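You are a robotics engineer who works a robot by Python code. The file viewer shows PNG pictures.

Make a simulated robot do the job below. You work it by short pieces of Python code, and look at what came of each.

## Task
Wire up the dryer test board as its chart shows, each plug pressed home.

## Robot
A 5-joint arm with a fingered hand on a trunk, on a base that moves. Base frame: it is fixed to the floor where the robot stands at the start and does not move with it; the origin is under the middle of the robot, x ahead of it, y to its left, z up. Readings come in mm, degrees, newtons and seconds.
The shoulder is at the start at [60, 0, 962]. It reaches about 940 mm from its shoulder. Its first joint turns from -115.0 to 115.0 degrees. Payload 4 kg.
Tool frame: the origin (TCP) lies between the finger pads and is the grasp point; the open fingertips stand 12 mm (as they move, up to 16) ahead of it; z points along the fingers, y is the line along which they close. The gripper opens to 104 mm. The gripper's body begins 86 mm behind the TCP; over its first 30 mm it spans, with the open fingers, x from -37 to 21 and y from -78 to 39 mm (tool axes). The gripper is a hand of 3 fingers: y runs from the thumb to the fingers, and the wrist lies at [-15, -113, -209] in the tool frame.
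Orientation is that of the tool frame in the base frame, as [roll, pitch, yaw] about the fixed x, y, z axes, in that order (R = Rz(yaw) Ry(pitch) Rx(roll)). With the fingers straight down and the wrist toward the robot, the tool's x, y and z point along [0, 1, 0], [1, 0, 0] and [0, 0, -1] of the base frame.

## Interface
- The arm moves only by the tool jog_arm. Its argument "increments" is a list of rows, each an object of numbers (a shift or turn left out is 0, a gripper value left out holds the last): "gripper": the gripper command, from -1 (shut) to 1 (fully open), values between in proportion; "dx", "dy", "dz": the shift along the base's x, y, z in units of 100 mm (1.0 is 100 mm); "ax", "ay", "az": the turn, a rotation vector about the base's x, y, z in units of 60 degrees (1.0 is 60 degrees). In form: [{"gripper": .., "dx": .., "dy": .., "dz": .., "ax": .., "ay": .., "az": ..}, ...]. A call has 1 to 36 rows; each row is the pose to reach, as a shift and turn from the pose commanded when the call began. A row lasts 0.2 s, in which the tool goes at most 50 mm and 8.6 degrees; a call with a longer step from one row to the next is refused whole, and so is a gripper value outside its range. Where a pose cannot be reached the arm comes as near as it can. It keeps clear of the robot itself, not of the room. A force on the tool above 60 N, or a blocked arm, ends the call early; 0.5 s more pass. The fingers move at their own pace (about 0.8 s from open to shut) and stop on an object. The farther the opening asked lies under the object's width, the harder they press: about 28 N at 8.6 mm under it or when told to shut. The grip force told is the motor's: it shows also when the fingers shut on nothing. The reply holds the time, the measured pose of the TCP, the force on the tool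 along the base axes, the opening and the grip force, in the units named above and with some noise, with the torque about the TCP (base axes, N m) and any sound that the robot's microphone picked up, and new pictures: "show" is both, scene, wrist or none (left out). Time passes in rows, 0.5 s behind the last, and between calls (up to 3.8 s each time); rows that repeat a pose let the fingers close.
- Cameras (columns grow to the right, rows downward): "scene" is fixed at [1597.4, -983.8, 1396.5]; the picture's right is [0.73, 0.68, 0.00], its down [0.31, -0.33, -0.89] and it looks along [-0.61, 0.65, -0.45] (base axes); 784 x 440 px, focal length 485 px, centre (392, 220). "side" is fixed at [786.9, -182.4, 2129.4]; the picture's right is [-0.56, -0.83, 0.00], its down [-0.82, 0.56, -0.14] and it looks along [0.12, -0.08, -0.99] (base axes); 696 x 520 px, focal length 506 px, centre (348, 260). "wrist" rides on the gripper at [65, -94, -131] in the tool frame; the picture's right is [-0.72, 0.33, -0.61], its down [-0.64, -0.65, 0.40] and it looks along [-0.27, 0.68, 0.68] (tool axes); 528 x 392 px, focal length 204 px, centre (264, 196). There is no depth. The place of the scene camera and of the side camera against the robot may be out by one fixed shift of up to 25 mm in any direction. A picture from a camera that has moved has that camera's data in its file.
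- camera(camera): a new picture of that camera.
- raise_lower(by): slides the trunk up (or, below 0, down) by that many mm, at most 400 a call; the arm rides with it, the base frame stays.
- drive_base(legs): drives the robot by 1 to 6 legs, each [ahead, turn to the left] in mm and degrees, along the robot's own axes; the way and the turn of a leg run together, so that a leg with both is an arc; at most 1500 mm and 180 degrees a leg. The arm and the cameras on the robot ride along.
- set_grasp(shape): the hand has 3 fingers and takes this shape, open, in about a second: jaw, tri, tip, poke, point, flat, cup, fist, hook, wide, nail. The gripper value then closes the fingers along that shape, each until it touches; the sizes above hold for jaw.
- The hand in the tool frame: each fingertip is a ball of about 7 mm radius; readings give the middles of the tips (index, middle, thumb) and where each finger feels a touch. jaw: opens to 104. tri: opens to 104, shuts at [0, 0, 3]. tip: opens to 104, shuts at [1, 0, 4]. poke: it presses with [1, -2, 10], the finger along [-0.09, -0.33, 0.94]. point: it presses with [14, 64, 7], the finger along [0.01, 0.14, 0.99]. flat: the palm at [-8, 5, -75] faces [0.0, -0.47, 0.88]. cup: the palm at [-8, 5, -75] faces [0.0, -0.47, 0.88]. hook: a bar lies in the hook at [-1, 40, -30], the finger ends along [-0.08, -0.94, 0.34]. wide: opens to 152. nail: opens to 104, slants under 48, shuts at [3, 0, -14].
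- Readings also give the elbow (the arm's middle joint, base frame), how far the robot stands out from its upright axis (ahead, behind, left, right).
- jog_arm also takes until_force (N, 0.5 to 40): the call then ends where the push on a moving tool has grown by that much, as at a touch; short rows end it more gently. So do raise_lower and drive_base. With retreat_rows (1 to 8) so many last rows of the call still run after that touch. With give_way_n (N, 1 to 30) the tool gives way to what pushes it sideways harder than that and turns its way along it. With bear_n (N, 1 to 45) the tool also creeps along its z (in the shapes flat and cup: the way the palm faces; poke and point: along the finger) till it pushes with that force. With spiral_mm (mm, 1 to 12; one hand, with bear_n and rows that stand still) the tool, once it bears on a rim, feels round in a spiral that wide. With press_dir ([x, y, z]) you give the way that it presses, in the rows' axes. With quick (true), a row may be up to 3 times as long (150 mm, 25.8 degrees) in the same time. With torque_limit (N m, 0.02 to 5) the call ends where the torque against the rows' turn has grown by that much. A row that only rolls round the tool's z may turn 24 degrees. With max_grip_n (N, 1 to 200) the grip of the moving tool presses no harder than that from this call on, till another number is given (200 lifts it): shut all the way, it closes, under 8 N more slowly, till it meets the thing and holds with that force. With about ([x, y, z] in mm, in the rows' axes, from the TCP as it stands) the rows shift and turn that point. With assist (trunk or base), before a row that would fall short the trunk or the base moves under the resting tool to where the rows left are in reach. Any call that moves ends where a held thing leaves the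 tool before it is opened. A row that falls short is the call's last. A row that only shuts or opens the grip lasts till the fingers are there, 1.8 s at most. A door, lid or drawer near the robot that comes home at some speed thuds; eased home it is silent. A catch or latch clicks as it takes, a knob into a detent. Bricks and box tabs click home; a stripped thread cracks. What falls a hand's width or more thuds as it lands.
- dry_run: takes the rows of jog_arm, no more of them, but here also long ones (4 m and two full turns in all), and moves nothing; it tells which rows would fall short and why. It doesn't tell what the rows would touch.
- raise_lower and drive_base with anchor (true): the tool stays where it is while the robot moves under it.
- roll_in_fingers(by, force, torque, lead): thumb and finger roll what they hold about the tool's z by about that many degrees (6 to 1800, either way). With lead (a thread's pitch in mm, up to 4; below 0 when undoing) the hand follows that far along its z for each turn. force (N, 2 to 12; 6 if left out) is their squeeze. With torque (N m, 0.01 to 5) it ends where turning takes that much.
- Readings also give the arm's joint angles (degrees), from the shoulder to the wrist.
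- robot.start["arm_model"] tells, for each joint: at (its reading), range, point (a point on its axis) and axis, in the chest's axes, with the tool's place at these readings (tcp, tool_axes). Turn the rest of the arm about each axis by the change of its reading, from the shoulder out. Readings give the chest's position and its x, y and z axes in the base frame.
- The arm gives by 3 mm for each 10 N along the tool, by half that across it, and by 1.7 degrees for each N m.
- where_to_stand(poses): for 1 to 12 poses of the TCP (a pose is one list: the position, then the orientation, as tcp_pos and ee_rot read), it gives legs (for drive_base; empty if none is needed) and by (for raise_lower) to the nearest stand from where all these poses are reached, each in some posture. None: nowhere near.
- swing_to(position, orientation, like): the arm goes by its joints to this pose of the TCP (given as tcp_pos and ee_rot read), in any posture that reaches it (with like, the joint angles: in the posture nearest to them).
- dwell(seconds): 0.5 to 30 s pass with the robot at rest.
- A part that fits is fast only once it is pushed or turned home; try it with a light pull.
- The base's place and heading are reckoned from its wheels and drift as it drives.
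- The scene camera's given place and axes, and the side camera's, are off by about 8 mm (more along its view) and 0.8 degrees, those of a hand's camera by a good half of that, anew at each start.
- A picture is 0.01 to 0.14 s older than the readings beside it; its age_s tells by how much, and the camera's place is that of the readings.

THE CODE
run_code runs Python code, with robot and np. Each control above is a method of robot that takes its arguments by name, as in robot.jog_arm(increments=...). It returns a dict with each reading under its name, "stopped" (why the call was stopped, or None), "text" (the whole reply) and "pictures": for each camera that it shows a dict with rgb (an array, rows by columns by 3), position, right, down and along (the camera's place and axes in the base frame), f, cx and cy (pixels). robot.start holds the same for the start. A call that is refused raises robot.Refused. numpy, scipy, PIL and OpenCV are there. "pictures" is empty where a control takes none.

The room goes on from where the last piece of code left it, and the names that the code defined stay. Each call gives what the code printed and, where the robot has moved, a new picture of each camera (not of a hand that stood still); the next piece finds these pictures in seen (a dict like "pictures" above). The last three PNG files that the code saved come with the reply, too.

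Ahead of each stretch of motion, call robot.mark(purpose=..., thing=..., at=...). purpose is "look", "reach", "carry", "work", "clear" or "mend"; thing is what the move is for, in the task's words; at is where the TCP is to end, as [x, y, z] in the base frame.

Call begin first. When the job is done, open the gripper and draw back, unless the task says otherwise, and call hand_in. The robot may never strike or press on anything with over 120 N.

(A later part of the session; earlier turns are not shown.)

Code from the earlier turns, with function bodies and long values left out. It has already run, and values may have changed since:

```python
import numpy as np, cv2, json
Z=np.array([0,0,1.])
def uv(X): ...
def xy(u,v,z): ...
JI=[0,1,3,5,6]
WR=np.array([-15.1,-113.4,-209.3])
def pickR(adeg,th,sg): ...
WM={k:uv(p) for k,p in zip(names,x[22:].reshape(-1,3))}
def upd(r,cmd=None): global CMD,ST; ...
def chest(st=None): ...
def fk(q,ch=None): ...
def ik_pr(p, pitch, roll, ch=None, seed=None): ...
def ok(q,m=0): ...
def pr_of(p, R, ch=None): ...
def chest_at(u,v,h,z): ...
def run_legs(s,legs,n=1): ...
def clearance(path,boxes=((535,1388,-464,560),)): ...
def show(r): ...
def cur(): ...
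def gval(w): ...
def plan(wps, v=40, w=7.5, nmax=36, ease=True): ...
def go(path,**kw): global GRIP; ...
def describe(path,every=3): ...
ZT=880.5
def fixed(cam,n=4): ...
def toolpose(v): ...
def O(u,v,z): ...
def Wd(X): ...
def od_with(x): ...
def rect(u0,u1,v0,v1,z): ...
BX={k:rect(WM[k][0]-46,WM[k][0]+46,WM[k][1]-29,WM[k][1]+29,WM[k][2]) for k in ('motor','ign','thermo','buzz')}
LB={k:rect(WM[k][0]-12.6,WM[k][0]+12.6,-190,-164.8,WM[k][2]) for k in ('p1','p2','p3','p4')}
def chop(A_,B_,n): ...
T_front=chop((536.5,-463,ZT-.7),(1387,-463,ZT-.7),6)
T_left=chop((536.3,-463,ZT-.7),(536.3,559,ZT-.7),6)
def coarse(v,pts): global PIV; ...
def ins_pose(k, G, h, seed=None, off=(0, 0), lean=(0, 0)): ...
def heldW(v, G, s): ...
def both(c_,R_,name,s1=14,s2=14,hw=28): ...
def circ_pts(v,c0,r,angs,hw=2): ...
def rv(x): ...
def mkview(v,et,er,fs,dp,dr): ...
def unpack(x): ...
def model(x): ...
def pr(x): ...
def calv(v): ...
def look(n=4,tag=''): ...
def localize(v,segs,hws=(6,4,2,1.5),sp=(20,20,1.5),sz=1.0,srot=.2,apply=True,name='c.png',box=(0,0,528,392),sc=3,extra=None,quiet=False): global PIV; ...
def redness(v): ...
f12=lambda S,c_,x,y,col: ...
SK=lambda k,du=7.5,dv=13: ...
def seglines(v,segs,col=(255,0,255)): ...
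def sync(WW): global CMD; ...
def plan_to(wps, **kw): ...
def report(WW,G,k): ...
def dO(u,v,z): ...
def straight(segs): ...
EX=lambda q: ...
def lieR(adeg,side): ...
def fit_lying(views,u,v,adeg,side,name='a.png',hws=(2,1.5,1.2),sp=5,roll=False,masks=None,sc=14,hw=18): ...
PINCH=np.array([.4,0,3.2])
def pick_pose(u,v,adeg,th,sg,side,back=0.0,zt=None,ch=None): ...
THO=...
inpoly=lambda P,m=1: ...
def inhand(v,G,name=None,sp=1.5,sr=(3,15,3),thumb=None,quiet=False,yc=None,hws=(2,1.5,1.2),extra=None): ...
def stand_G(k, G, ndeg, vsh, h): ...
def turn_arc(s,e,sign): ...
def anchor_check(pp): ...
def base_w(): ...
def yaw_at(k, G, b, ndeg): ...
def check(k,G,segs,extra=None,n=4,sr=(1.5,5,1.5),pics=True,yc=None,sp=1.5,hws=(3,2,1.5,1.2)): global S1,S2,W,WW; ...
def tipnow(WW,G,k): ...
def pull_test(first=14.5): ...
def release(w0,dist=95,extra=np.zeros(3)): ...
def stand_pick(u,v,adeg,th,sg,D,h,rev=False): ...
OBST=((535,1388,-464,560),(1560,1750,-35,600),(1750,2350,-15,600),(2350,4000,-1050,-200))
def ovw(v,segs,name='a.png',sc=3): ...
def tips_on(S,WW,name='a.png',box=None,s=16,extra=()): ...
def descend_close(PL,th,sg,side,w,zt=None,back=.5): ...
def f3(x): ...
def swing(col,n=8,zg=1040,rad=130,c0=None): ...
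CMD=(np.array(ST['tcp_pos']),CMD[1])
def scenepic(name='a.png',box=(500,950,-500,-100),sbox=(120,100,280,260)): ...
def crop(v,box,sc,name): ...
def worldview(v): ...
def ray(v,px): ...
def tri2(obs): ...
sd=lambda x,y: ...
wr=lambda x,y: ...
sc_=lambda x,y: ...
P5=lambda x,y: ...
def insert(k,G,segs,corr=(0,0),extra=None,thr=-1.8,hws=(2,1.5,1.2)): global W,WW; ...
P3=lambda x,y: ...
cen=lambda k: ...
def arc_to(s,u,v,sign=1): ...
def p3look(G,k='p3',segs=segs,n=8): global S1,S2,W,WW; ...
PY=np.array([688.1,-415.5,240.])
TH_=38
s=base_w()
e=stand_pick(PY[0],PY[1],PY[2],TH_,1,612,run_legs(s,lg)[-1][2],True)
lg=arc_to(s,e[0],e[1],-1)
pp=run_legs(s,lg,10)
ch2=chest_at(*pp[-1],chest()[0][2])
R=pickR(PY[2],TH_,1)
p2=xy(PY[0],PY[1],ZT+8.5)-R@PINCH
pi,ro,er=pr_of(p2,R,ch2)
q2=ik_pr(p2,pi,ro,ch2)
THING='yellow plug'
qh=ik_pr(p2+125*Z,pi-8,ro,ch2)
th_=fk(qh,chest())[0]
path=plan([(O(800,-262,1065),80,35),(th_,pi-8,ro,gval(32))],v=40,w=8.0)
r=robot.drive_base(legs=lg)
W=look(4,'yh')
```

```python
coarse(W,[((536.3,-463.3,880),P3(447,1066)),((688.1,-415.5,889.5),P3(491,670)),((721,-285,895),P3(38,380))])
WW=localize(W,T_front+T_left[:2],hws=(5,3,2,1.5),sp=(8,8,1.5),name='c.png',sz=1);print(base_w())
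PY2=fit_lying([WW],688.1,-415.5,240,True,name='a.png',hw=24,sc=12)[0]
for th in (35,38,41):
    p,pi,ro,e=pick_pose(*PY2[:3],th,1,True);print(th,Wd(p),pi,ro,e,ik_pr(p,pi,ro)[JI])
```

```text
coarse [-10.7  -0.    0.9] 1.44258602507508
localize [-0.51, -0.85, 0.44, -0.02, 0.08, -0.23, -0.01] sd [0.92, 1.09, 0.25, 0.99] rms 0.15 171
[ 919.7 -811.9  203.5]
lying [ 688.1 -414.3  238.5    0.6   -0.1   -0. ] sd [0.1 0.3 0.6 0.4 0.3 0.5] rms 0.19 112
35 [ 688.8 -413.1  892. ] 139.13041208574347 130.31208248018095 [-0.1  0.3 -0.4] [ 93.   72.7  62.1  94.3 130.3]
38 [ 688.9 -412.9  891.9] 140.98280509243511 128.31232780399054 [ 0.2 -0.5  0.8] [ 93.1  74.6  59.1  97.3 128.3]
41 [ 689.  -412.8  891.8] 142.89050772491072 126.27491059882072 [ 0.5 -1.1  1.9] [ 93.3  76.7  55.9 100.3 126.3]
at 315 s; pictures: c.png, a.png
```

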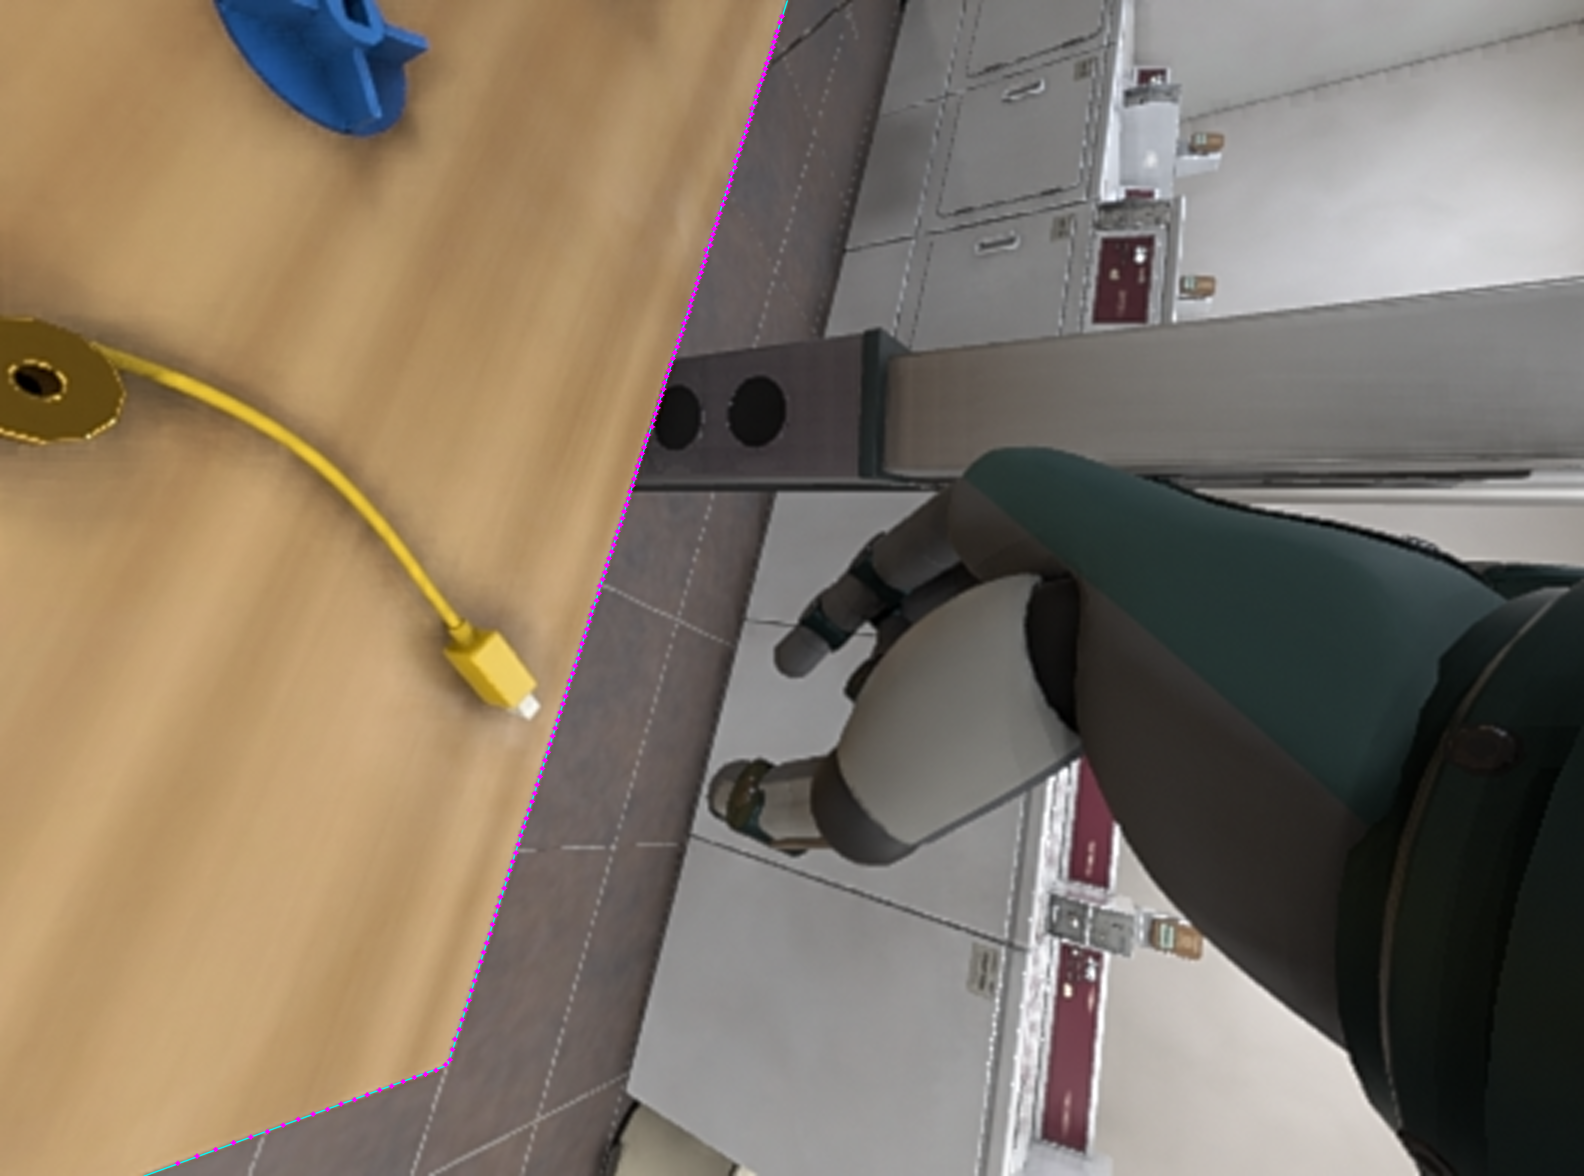

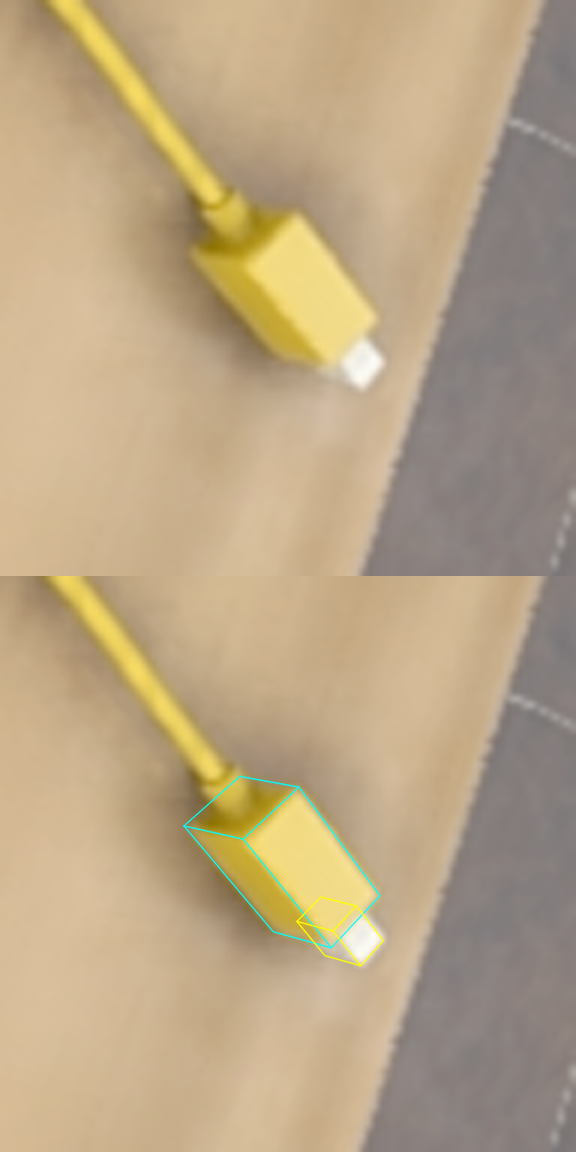

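```python
PY=np.array([688.1,-414.8,239.2]);sync(WW)
p,pi,ro,e=pick_pose(*PY,TH_,1,True,zt=ZT+9.3,back=.5)
path=plan([(p+60*Z,pi-1.5,ro),(p+24*Z,pi,ro)],v=25,w=4);r=go(path)
W=look(4,'yh2');WW=localize(W,T_front+T_left[:2],hws=(4,2,1.5),sp=(4,4,.5),name='c.png',sz=1.5)
PY2=fit_lying([WW],*PY,True,name='a.png',hw=24,sc=12,masks=[inpoly(THO)])[0];print(uv(toolpose(WW)[0]),Wd(CMD[0]))
```

```text
stopped: None | t 316.9 | tcp(uv) [ 643.7 -455.9  915.7] rot [179.8, 38.3, 42.0] F [-0.7, 0.4, 1.1] M [-0.01, 0.03, -0.02] w 31.4 f 0.0
   q [93.4, 71.7, 0.0, 60.7, 0.0, 98.9, 127.5] base [ 900.4 -837.6 -152.5] chest z 1229.6 tips [[-0.7, 23.8, 4.7], [-9.2, -3.8, -46.9], [-0.7, -24.6, 2.8]] {"joints allow a turn about the tool's z of": [0.0, 0.0]}
   cmd-meas [-0.5  0.4 -0. ] [ 0.4 -0.2 -0.1]
localize [0.08, -1.1, 0.45, -0.34, -0.04, -0.15, -0.07] sd [3.99, 2.57, 0.35, 1.16] rms 0.16 118
lying [ 690.7 -414.4  238.1    0.6   -0.    -0. ] sd [0.1 0.5 0.6 0.3 0.3 0.5] rms 0.21 137
[ 690.4 -412.4  916.1] [ 689.2 -411.8  916.6]
at 317 s; pictures: scene, wrist, side, c.png, a.png
```

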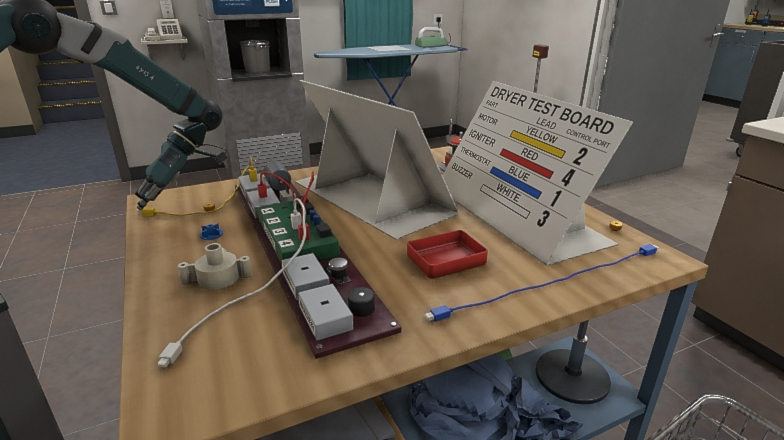

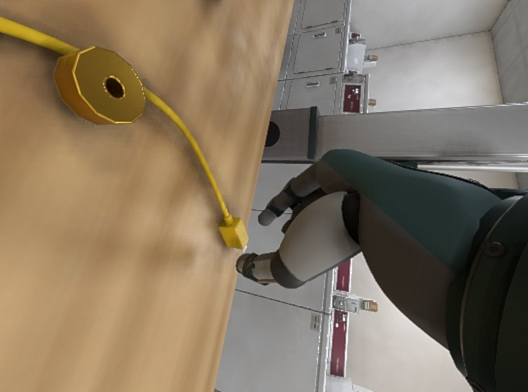

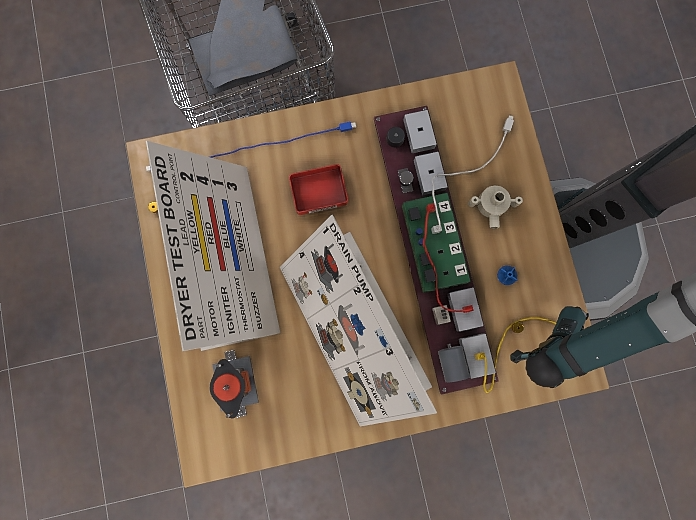

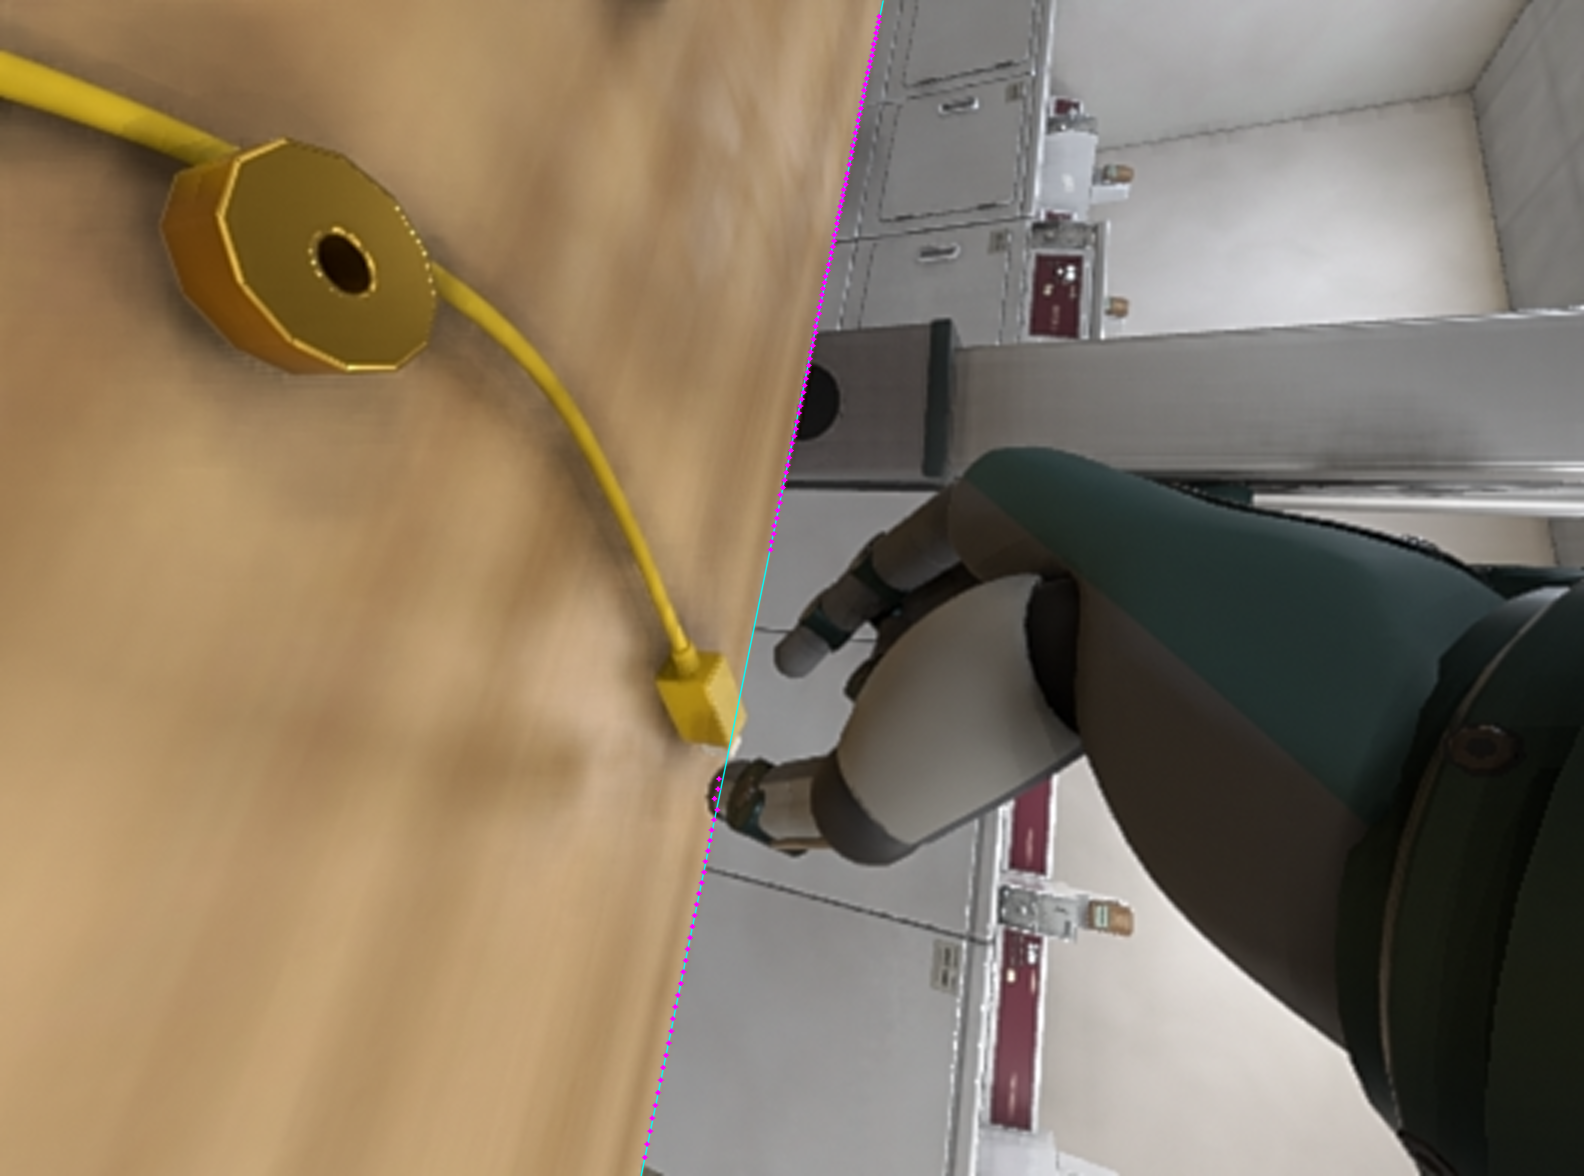

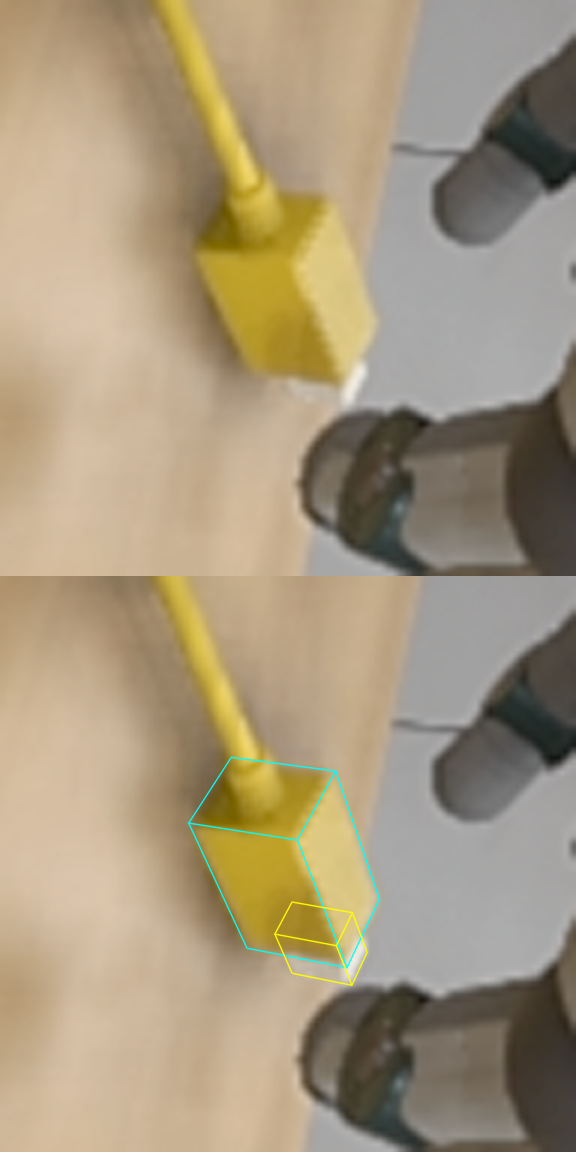

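```python
PY=np.array([690.6,-414.8,238.6])
r=descend_close(PY,TH_,1,True,13,zt=ZT+9.3)
W=look(4,'yc');WW=localize(W,T_front,hws=(3,2,1.5),sp=(1,2,.2),name=None,sz=1.5,extra=inpoly(np.array([(230,200),(290,200),(290,280),(230,280)],np.float32)))
pw,Rw=toolpose(WW);print(uv(pw))
G0=(Rw.T@(xy(PY[0],PY[1],ZT+9.0)-pw),Rw.T@lieR(PY[2],True));print(G0)
Gy,im=inhand(W,G0,name='b.png')
print(stand_G('p2',Gy,90,-772,152))
```

```text
to [ 691.7 -413.   892.6] from [ 690.4 -412.4  916.1] [ 0.1 -0.1  0.2]
stopped: None | t 318.9 | tcp(uv) [ 644.7 -453.5  892.9] rot [-179.6, 37.9, 42.0] F [0.4, 0.4, 0.0] M [-0.02, -0.04, 0.01] w 31.4 f 0.1
   q [93.7, 74.3, 0.0, 59.3, 0.0, 97.1, 127.4] base [ 900.4 -837.6 -152.5] chest z 1229.6 tips [[-0.7, 23.8, 4.7], [-9.2, -3.8, -46.9], [-0.7, -24.6, 2.8]] {"joints allow a turn about the tool's z of": [0.0, 0.0]}
   cmd-meas [ 1.1 -3.  -1.2] [-0.2 -0.3  0.1]
stopped: None | t 321.0 | tcp(uv) [ 644.7 -453.6  893. ] rot [-179.5, 38.0, 42.2] F [0.4, 0.1, 0.2] M [0.0, 0.02, -0.03] w 10.7 f 27.6
   q [93.7, 74.3, 0.0, 59.3, 0.0, 97.0, 127.4] base [ 900.5 -837.7 -152.5] chest z 1229.6 tips [[1.1, 9.6, 3.5], [-9.0, -2.3, -55.5], [0.1, -11.7, 1.6]] {'mean force': [-0.24, 0.04, 0.09], 'touch': [[1.0, 7.9, 3.5], None, [-0.1, -7.1, 1.6]], "joints allow a turn about the tool's z of": [0.0, 0.0]}
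   cmd-meas [ 1.  -2.9 -1.3] [-0.1 -0.5 -0.1]
localize [-0.0, 0.23, 0.05, 0.37, -0.05, -0.13, -0.05] sd [1.0, 1.81, 0.19, 0.67] rms 0.18 106
[ 692.  -411.8  893.1]
(array([-0.4,  0.4,  4.9]), array([[-0.8, -0.6,  0. ],
       [-0. , -0. , -1. ],
       [ 0.6, -0.8,  0. ]]))
in hand: centre [0.1 0.2 5. ] tilt 39.5 axis y 2.6 spin 2.1 change [ 0.5 -0.2  0.1  0.1  1.6 -3.6] sd [0.3 0.4 0.4 1.  0.7 1. ] rms 0.18 72
(array([ 410.7, -800.2,  152. ]), np.float64(653.819269551794))
at 321 s; pictures: scene, wrist, side, b.png
```

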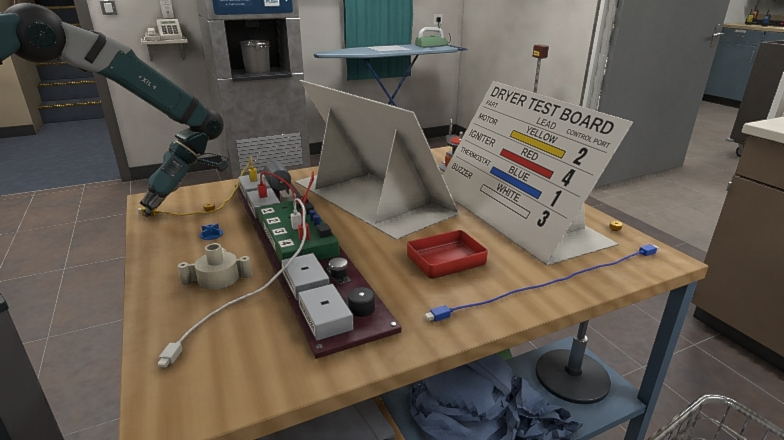

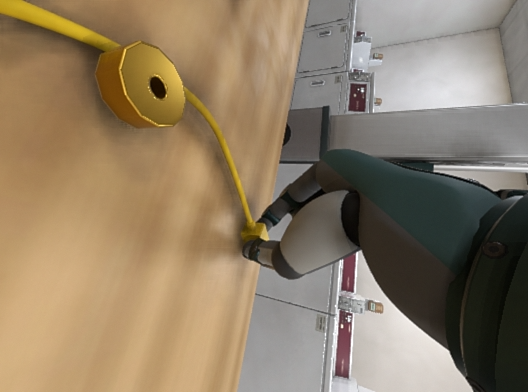

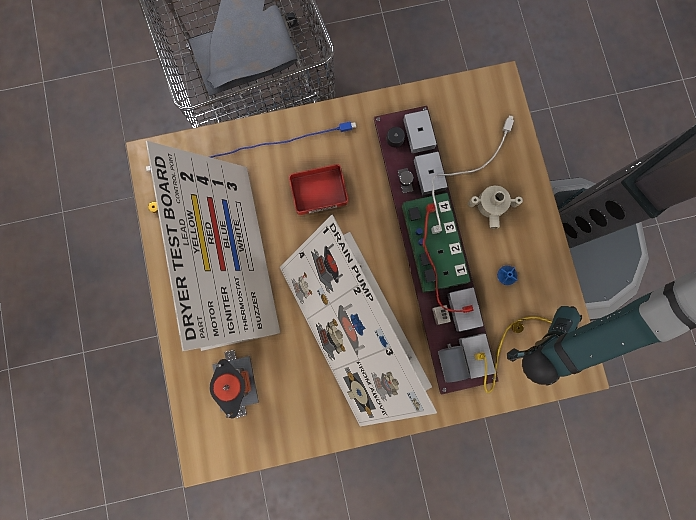

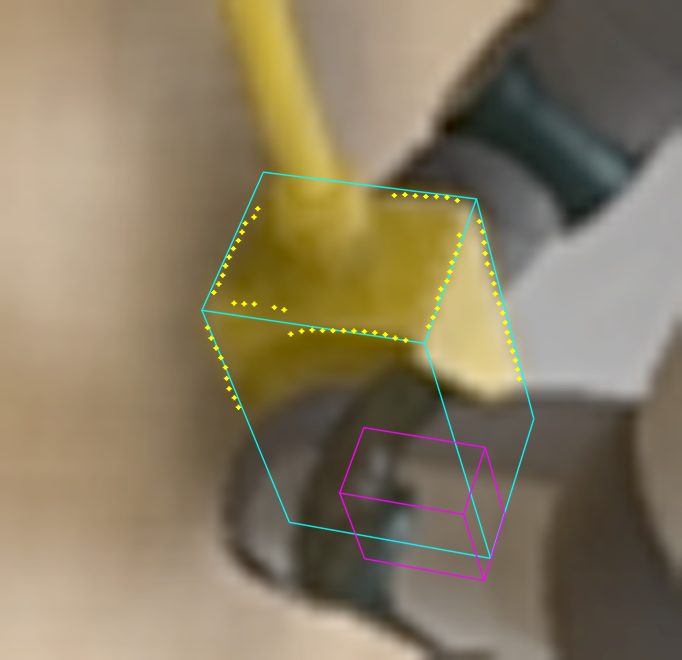

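```python
THING='yellow plug to port 2'
s=base_w();lg=arc_to(s,428,-795);pp=run_legs(s,lg,10);print(s,lg,pp[-1],clearance(pp,OBST))
p0,pi0,ro0=cur()
path=plan_to([(O(692,-408,925),pi0-1,ro0),(O(692,-370,1020),105,100),(O(700,-290,1110),45,55)],v=28,w=8);describe(path,3)
q=path[-1][3]
for b in [s]+list(pp[1::2]):
    t,Rr=fk(q,chest_at(*b,chest()[0][2]))[:2];print(uv(t),uv(t+Rr@WR),uv(Rr@Gy[1][:,0]))
```

```text
[ 916.4 -812.9  203.1] [[504.7601976217734, -50.308667043884554]] [ 428.  -795.   152.7] 18.422248458256917
18 rows; all in range: True
[ 645.7 -454.7  904.8] wrist [ 597.6 -299.7 1079.6] cam [ 621.7 -294.8  968.6] q [ 93.5  72.5  60.9  97.4 127.8] g -1.00
[ 644.4 -436.2  972.9] wrist [ 619.4 -314.3 1176.4] cam [ 622.  -290.6 1065.2] q [ 94.9  57.1  74.2  87.  119.3] g -1.00
[ 643.  -419.2 1009.1] wrist [ 650.2 -352.3 1237.9] cam [ 620.3 -305.5 1138.7] q [ 96.4  43.8  88.4  68.  104.2] g -1.00
[ 642.3 -397.2 1044.7] wrist [ 678.4 -392.5 1280.4] cam [ 622.1 -330.2 1203.8] q [97.7 33.  99.8 48.9 89.8] g -1.00
[ 642.5 -372.9 1076.4] wrist [ 702.3 -431.1 1299.9] cam [ 626.3 -363.4 1249.2] q [ 98.9  25.1 109.2  28.7  75.6] g -1.00
[ 643.7 -346.8 1100.6] wrist [ 720.7 -463.2 1294. ] cam [ 631.4 -398.7 1266.1] q [ 99.9  21.  117.1   6.2  61.8] g -1.00
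[ 644.5 -333.  1109.1] wrist [ 727.8 -475.5 1281.3] cam [ 633.8 -414.4 1262.4] q [100.4  20.8 120.2  -6.1  55. ] g -1.00
[ 699.7 -290.1 1109.1] [ 771.7 -438.7 1281.2] [ 0.2 -0.2 -1. ]
[ 698.5 -291.4 1109.1] [ 743.4 -450.4 1281.2] [ 0.2 -0.2 -1. ]
[ 697.1 -292.6 1109.1] [ 713.5 -456.9 1281.2] [ 0.1 -0.2 -1. ]
[ 695.5 -293.5 1109.1] [ 683.  -458.2 1281.2] [ 0.1 -0.2 -1. ]
[ 693.8 -294.1 1109.1] [ 652.7 -454.  1281.2] [ 0.  -0.3 -1. ]
[ 692.  -294.4 1109.1] [ 623.6 -444.7 1281.2] [-0.  -0.3 -1. ]
at 321 s; pictures: none, as the robot has not moved
```

```python
robot.mark(purpose='carry',thing=THING,at=[float(x) for x in O(WM['p2'][0],WM['p2'][1],975)])
r=go(path)
W=look(4,'yl');Gy,im=inhand(W,Gy,name='b.png',sr=(4,10,4));print(stand_G('p2',Gy,90,-770,152))
ovw(W,BX['motor']+BX['ign']+LB['p1']+LB['p2']+T_left,'a.png',3)
S1=fixed('side',3);S2=fixed('scene',3);scenepic('c.png',(520,1100,-500,-60),(110,70,350,300))
```

```text
stopped: None | t 325.3 | tcp(uv) [ 643.  -331.7 1110.2] rot [-173.0, -35.4, 130.6] F [-0.6, -0.3, 0.2] M [0.03, -0.01, -0.02] w 10.3 f 27.4
   q [100.4, 21.0, 0.0, 119.7, 0.0, -5.8, 54.9] base [ 900.5 -837.7 -152.5] chest z 1229.6 tips [[1.1, 9.6, 3.5], [-8.5, -2.2, -59.4], [0.1, -11.7, 1.6]] {'touch': [[0.9, 7.7, 3.1], None, [0.3, -6.8, 2.3]], "joints allow a turn about the tool's z of": [0.0, 0.0]}
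   cmd-meas [ 1.5 -1.3 -1.1] [-0.2  0.   0. ]
in hand: centre [-0.1  0.3  4.6] tilt 36.0 axis y 4.7 spin 1.9 change [-0.2  0.1 -0.4 -1.4 -3.4 -1.6] sd [0.3 0.3 0.4 1.  0.7 0.9] rms 0.22 75
(array([ 459.4, -798.2,  152. ]), np.float64(616.1759785584862))
at 327 s; pictures: scene, wrist, side, b.png, a.png, c.png
```

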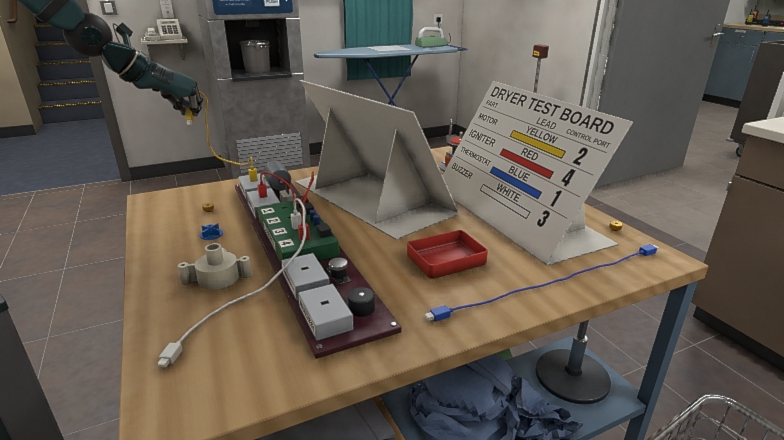

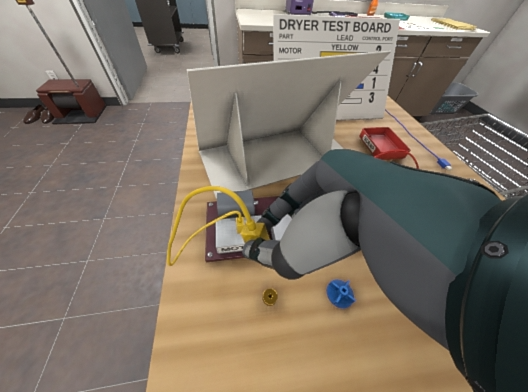

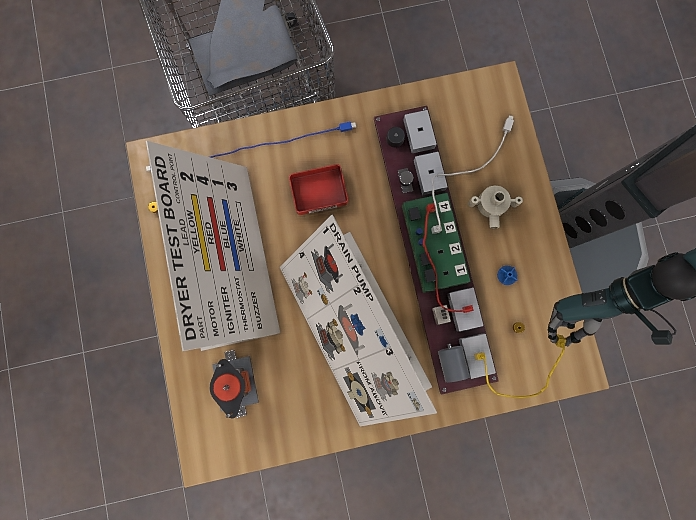

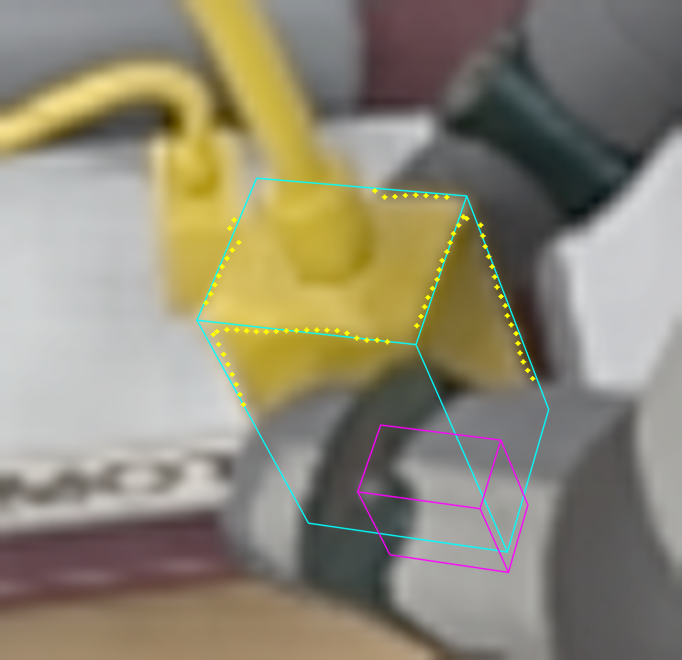

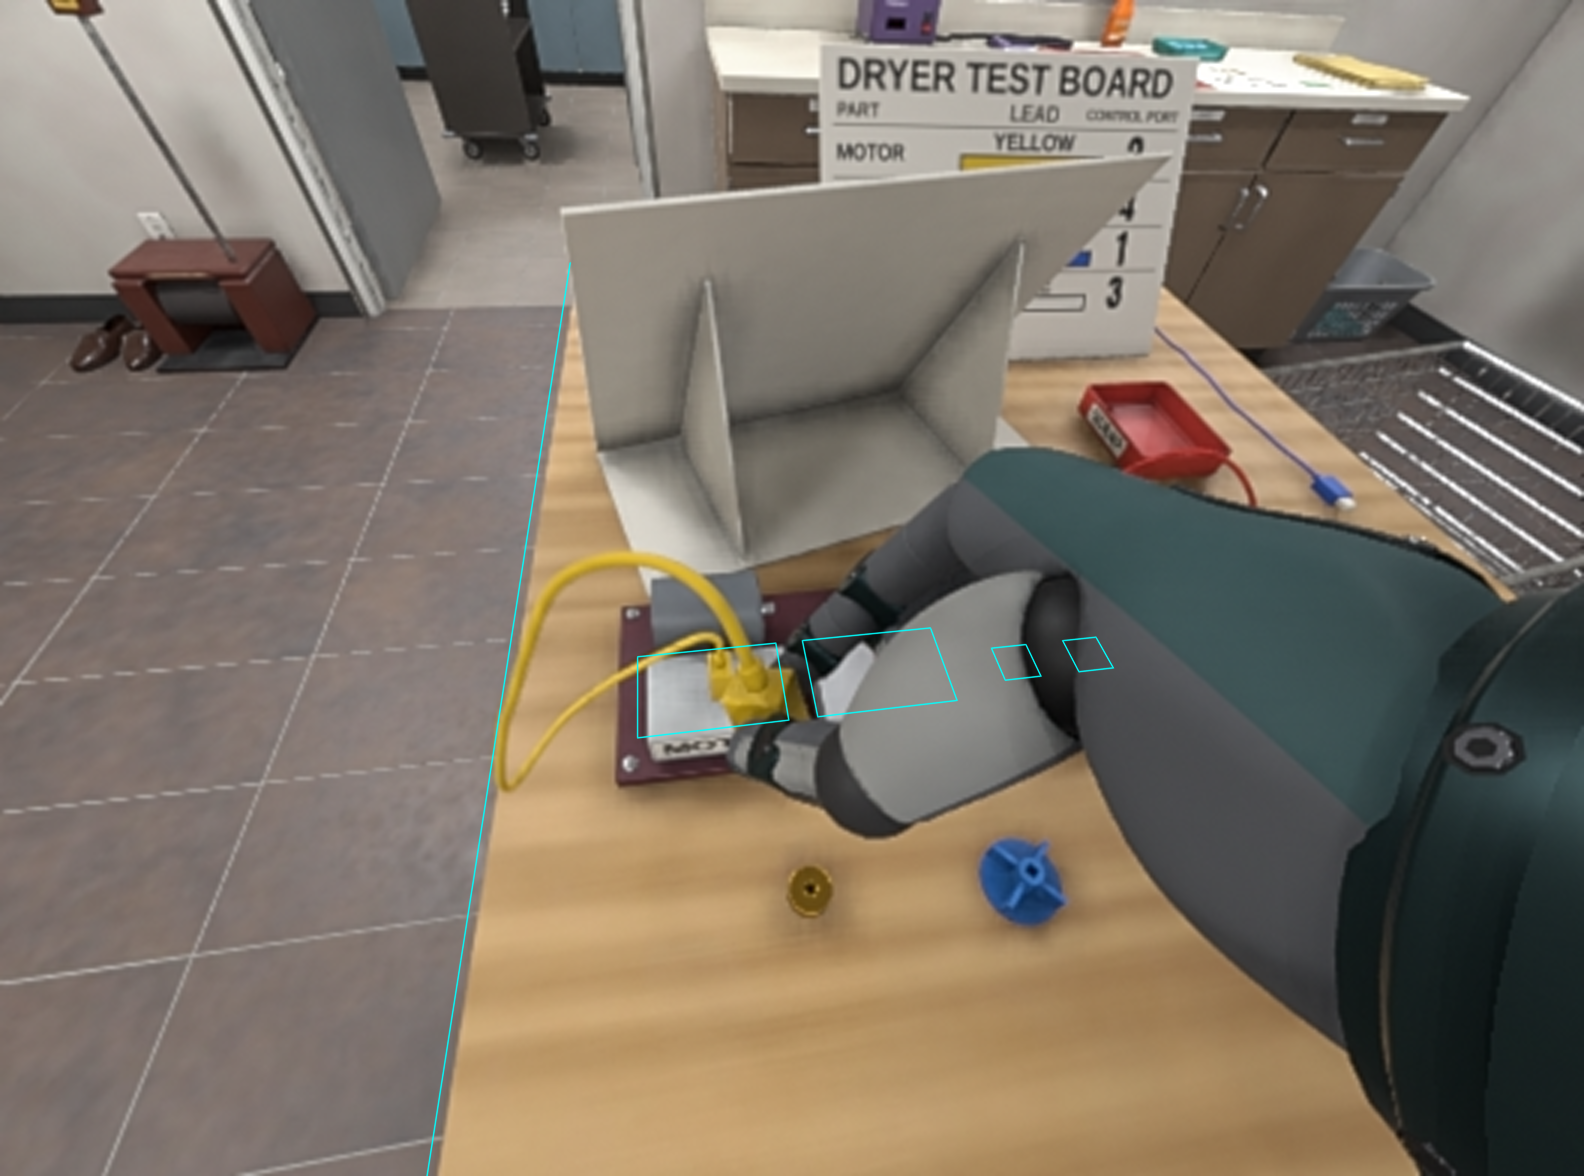

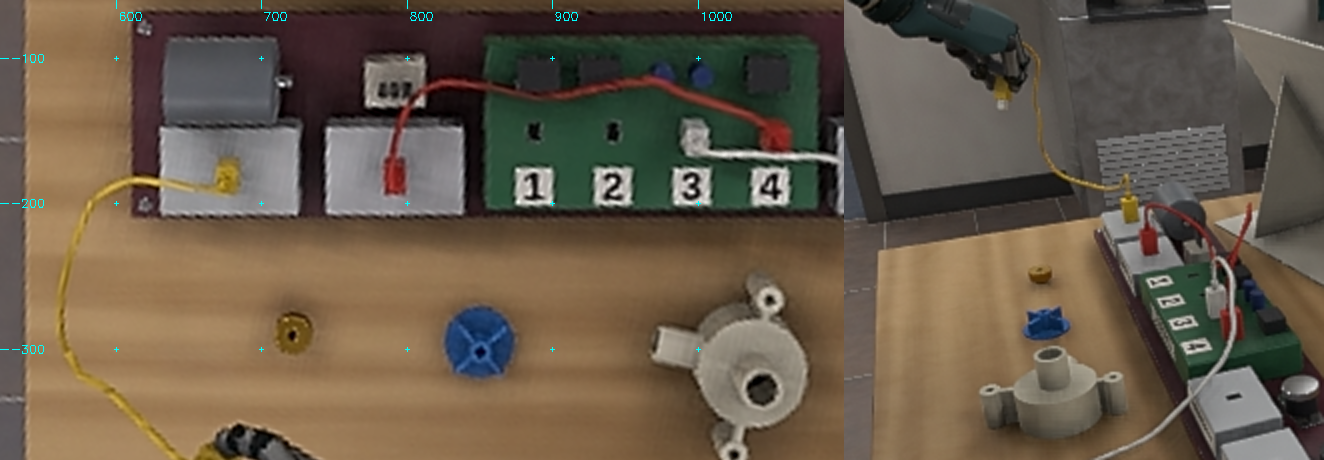

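```python
coarse(W,[(BX['motor'][0][0],P3(649,737)),(BX['motor'][3][0],P3(650,657)),((721,-285,895),P3(811,889)),((536.3,0,880),P3(546,445))][:3])
WW=localize(W,BX['motor']+T_left[:4],hws=(3,2,1.5),sp=(4,4,.8),name=None,sz=2)
s=base_w();lg=arc_to(s,456,-796);pp=run_legs(s,lg,10);print(s,lg,pp[-1],clearance(pp,OBST))
r=robot.drive_base(legs=lg);upd(r);show(r);print(base_w(),Wd(CMD[0]),cur()[1:])
W=look(4,'yl2');ovw(W,BX['motor']+BX['ign']+LB['p1']+LB['p2']+T_left,'a.png',3)
```

```text
coarse [ 5.  -0.8 -0.9] 0.42711171618546917
localize [0.16, -2.2, 0.4, -0.21, -0.03, 0.11, -0.02] sd [0.54, 1.01, 0.21, 1.2] rms 0.26 132
[ 915.8 -807.7  203.5] [[474.89889587233233, -49.98860279405778]] [ 456.  -796.   153.5] 6.788252865987881
stopped: None | t 329.9 | tcp(uv) [ 664.8 -337.  1110.5] rot [-172.9, -35.5, 80.9] F [-0.2, 0.8, 0.3] M [0.02, 0.03, -0.02] w 10.3 f 28.4
   q [100.4, 20.9, 0.0, 119.8, 0.0, -5.8, 55.0] base [ 445.5 -861.7  157.9] chest z 1229.6 tips [[1.1, 9.6, 3.5], [-8.5, -2.2, -59.4], [0.1, -11.7, 1.6]] {'touch': [[0.4, 6.7, 2.9], None, [-0.3, -6.9, 2.0]]}
[ 460.3 -800.4  153.9] [ 715.1 -292.  1111.4] (np.float64(44.882654399580495), np.float64(55.10068275112416))
at 330 s; pictures: scene, wrist, side, a.png
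```

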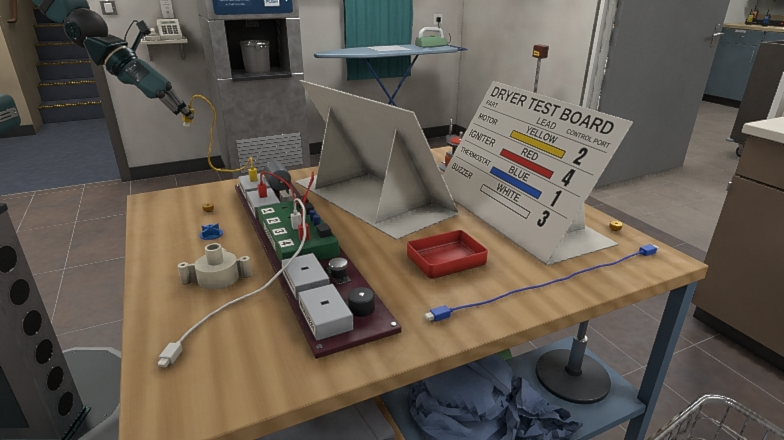

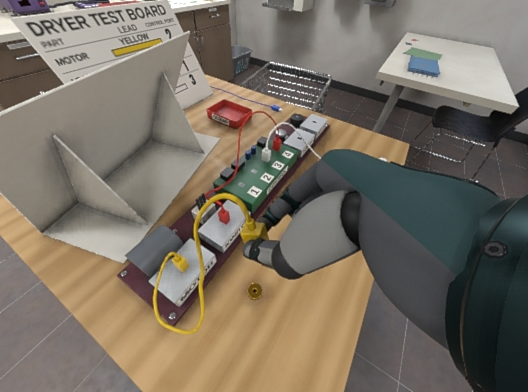

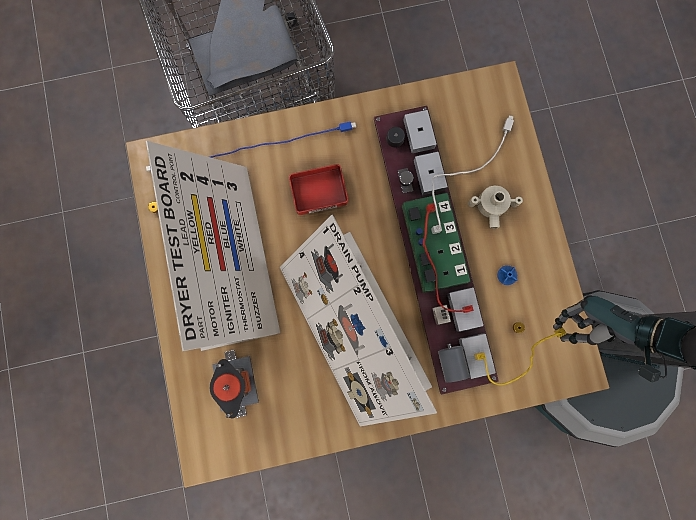

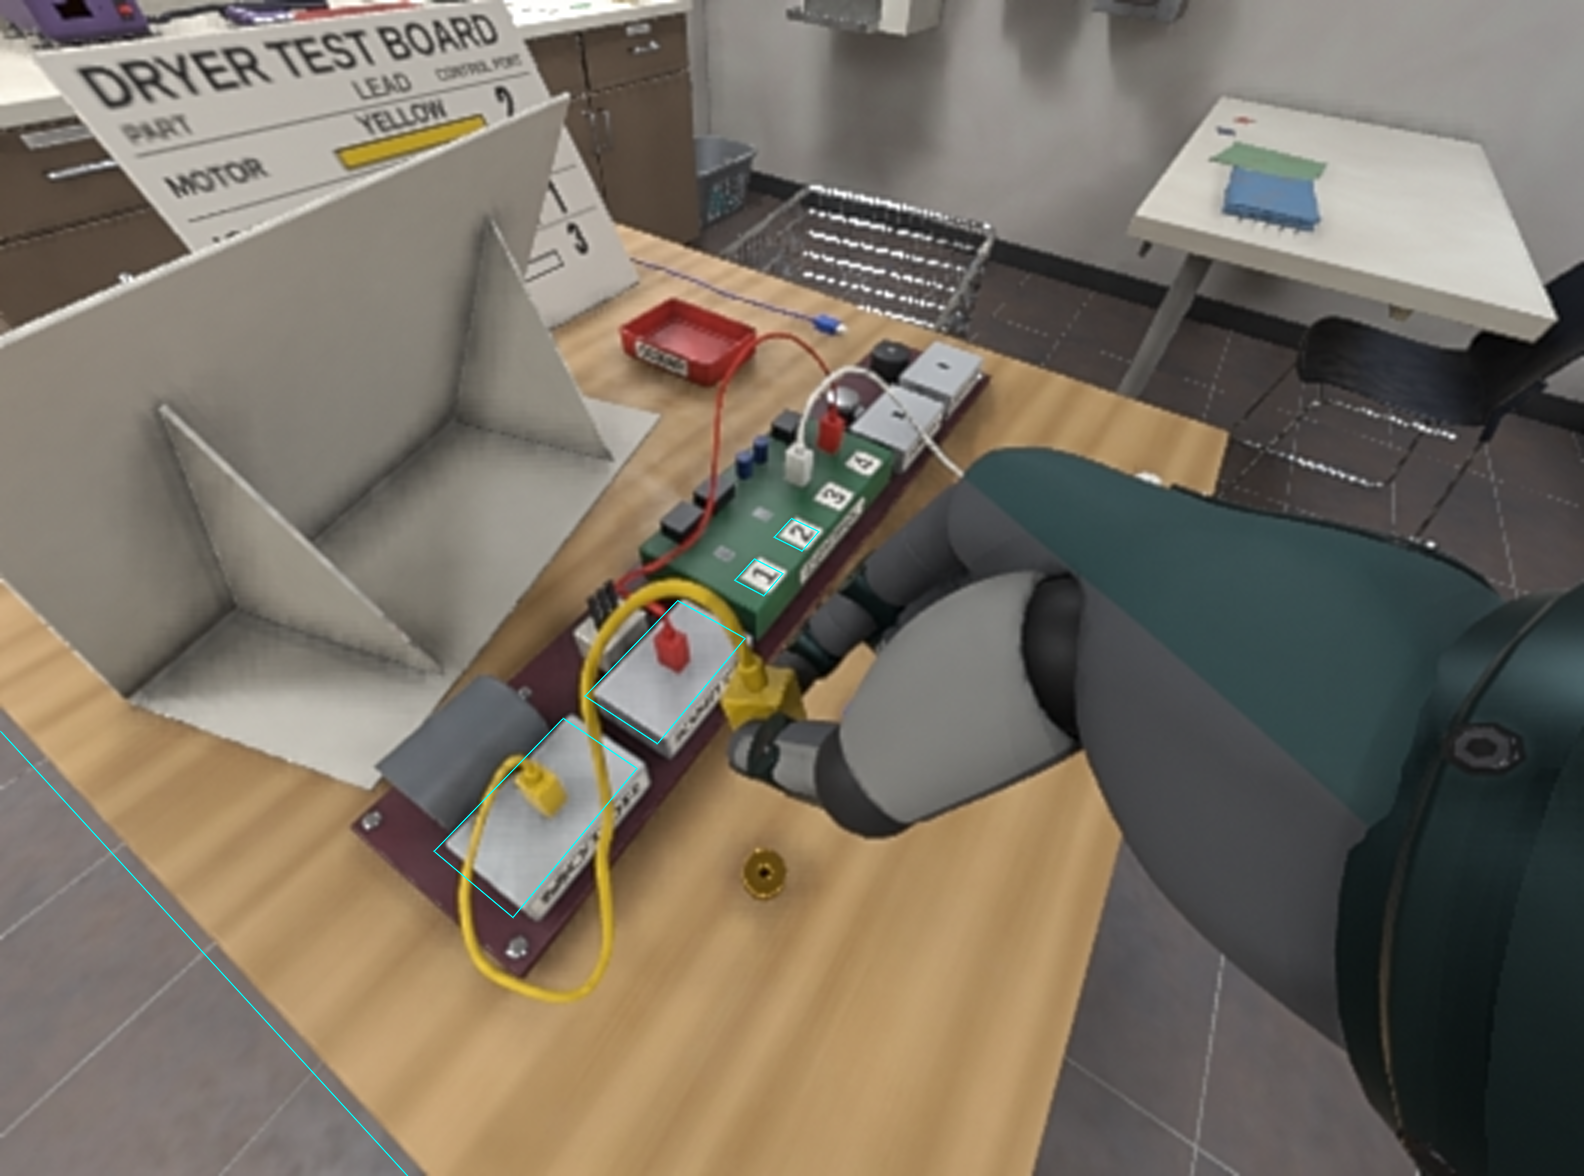

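```python
coarse(W,[(cen('p1'),P3(763,577)),(cen('p2'),P3(800,534)),(BX['motor'][0][0],P3(526,912)),(BX['motor'][3][0],P3(447,845)),((1388,-463.5,880),P3(1229,433))])
WW=localize(W,BX['motor']+BX['ign']+LB['p1']+LB['p2']+LB['p3']+T_left[:4]+T_front,hws=(2,1.5,1.2),sp=(4,4,.8),name=None,sz=2);print(base_w())
Gy,im=inhand(W,Gy,name='b.png',sr=(4,10,4))
p,pi,ro,ye=ins_pose('p2',Gy,24);print(Wd(p),pi,ro,ye)
path=plan_to([(O(790,-180,1140),36,ro),(O(885,-118,1095),pi,ro),(O(928,-132,1020),pi,ro),(p,pi,ro)],v=28,w=7);describe(path,3)
assert all(ok(k[3]) for k in path)
r=go(path)
W=look(6,'p2a');ovw(W,LB['p1']+LB['p2']+LB['p3']+LB['p4']+BX['ign']+SK('p2',7.4,11.6),'a.png',3)
S1=fixed('side',3);S2=fixed('scene',3);scenepic('c.png',(520,1100,-400,0),(180,100,380,280))
```

```text
coarse [ 5.  -1.2 -0. ] 1.8690008900772355
localize [-1.02, 1.71, -0.31, 0.22, 0.37, -0.09, 0.02] sd [0.21, 0.3, 0.2, 0.12] rms 0.18 313
[ 459.1 -802.1  154.2]
in hand: centre [ 0.5 -0.2  4.6] tilt 37.0 axis y 3.7 spin 4.0 change [ 0.6 -0.5 -0.   2.3  0.9 -0.4] sd [0.3 0.3 0.4 0.9 0.7 0.9] rms 0.25 70
[ 936.7 -144.9  981.7] 31.28866092797989 68.63618618949825 3.1614071949878024
16 rows; all in range: True
[ 669.3 -325.9 1116. ] wrist [ 613.4 -485.2 1284.4] cam [ 600.9 -373.3 1268.6] q [100.1  21.8 117.9  -5.7  56.8] g -1.00
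[ 704.9 -258.1 1136.3] wrist [ 641.2 -433.8 1284.5] cam [ 639.5 -320.2 1284.9] q [ 99.6  29.3 105.5  -5.8  66.1] g -1.00
[ 758.3 -200.3 1135.3] wrist [ 684.7 -384.5 1267.7] cam [ 688.2 -271.3 1277.6] q [100.7  39.8  90.2  -5.5  68.6] g -1.00
[ 816.6 -157.4 1103.7] wrist [ 733.4 -344.7 1225.6] cam [ 740.1 -232.2 1240.6] q [102.6  52.9  73.2  -4.6  68.6] g -1.00
[ 862.3 -157.2 1041.5] wrist [ 770.5 -340.9 1162.8] cam [ 782.2 -228.9 1178.1] q [105.1  63.8  63.2  -5.7  68.6] g -1.00
[ 880.6 -175.7  980.8] wrist [ 783.1 -356.5 1102.2] cam [ 798.3 -244.8 1117.5] q [106.9  70.3  61.2 -10.2  68.6] g -1.00
[ 880.6 -175.7  980.8] wrist [ 783.1 -356.5 1102.2] cam [ 798.3 -244.8 1117.5] q [106.9  70.3  61.2 -10.2  68.6] g -1.00
stopped: None | t 333.9 | tcp(uv) [ 881.1 -176.4  980.3] rot [-174.1, -52.5, 66.7] F [0.0, -0.2, 0.3] M [0.01, 0.03, -0.02] w 10.3 f 28.3
   q [107.1, 70.1, 0.0, 61.3, 0.0, -10.1, 68.3] base [ 445.4 -861.7  157.9] chest z 1229.6 tips [[0.8, 11.0, 2.6], [-8.5, -2.2, -59.4], [1.8, -11.9, 2.0]] {'touch': [[0.8, 7.0, 2.9], None, [1.1, -6.0, 2.2]], "joints allow a turn about the tool's z of": [0.0, 0.0]}
   cmd-meas [-0.4  0.7  0.5] [ 0.2  0.1 -0. ]
at 334 s; pictures: scene, wrist, side, b.png, a.png, c.png
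```

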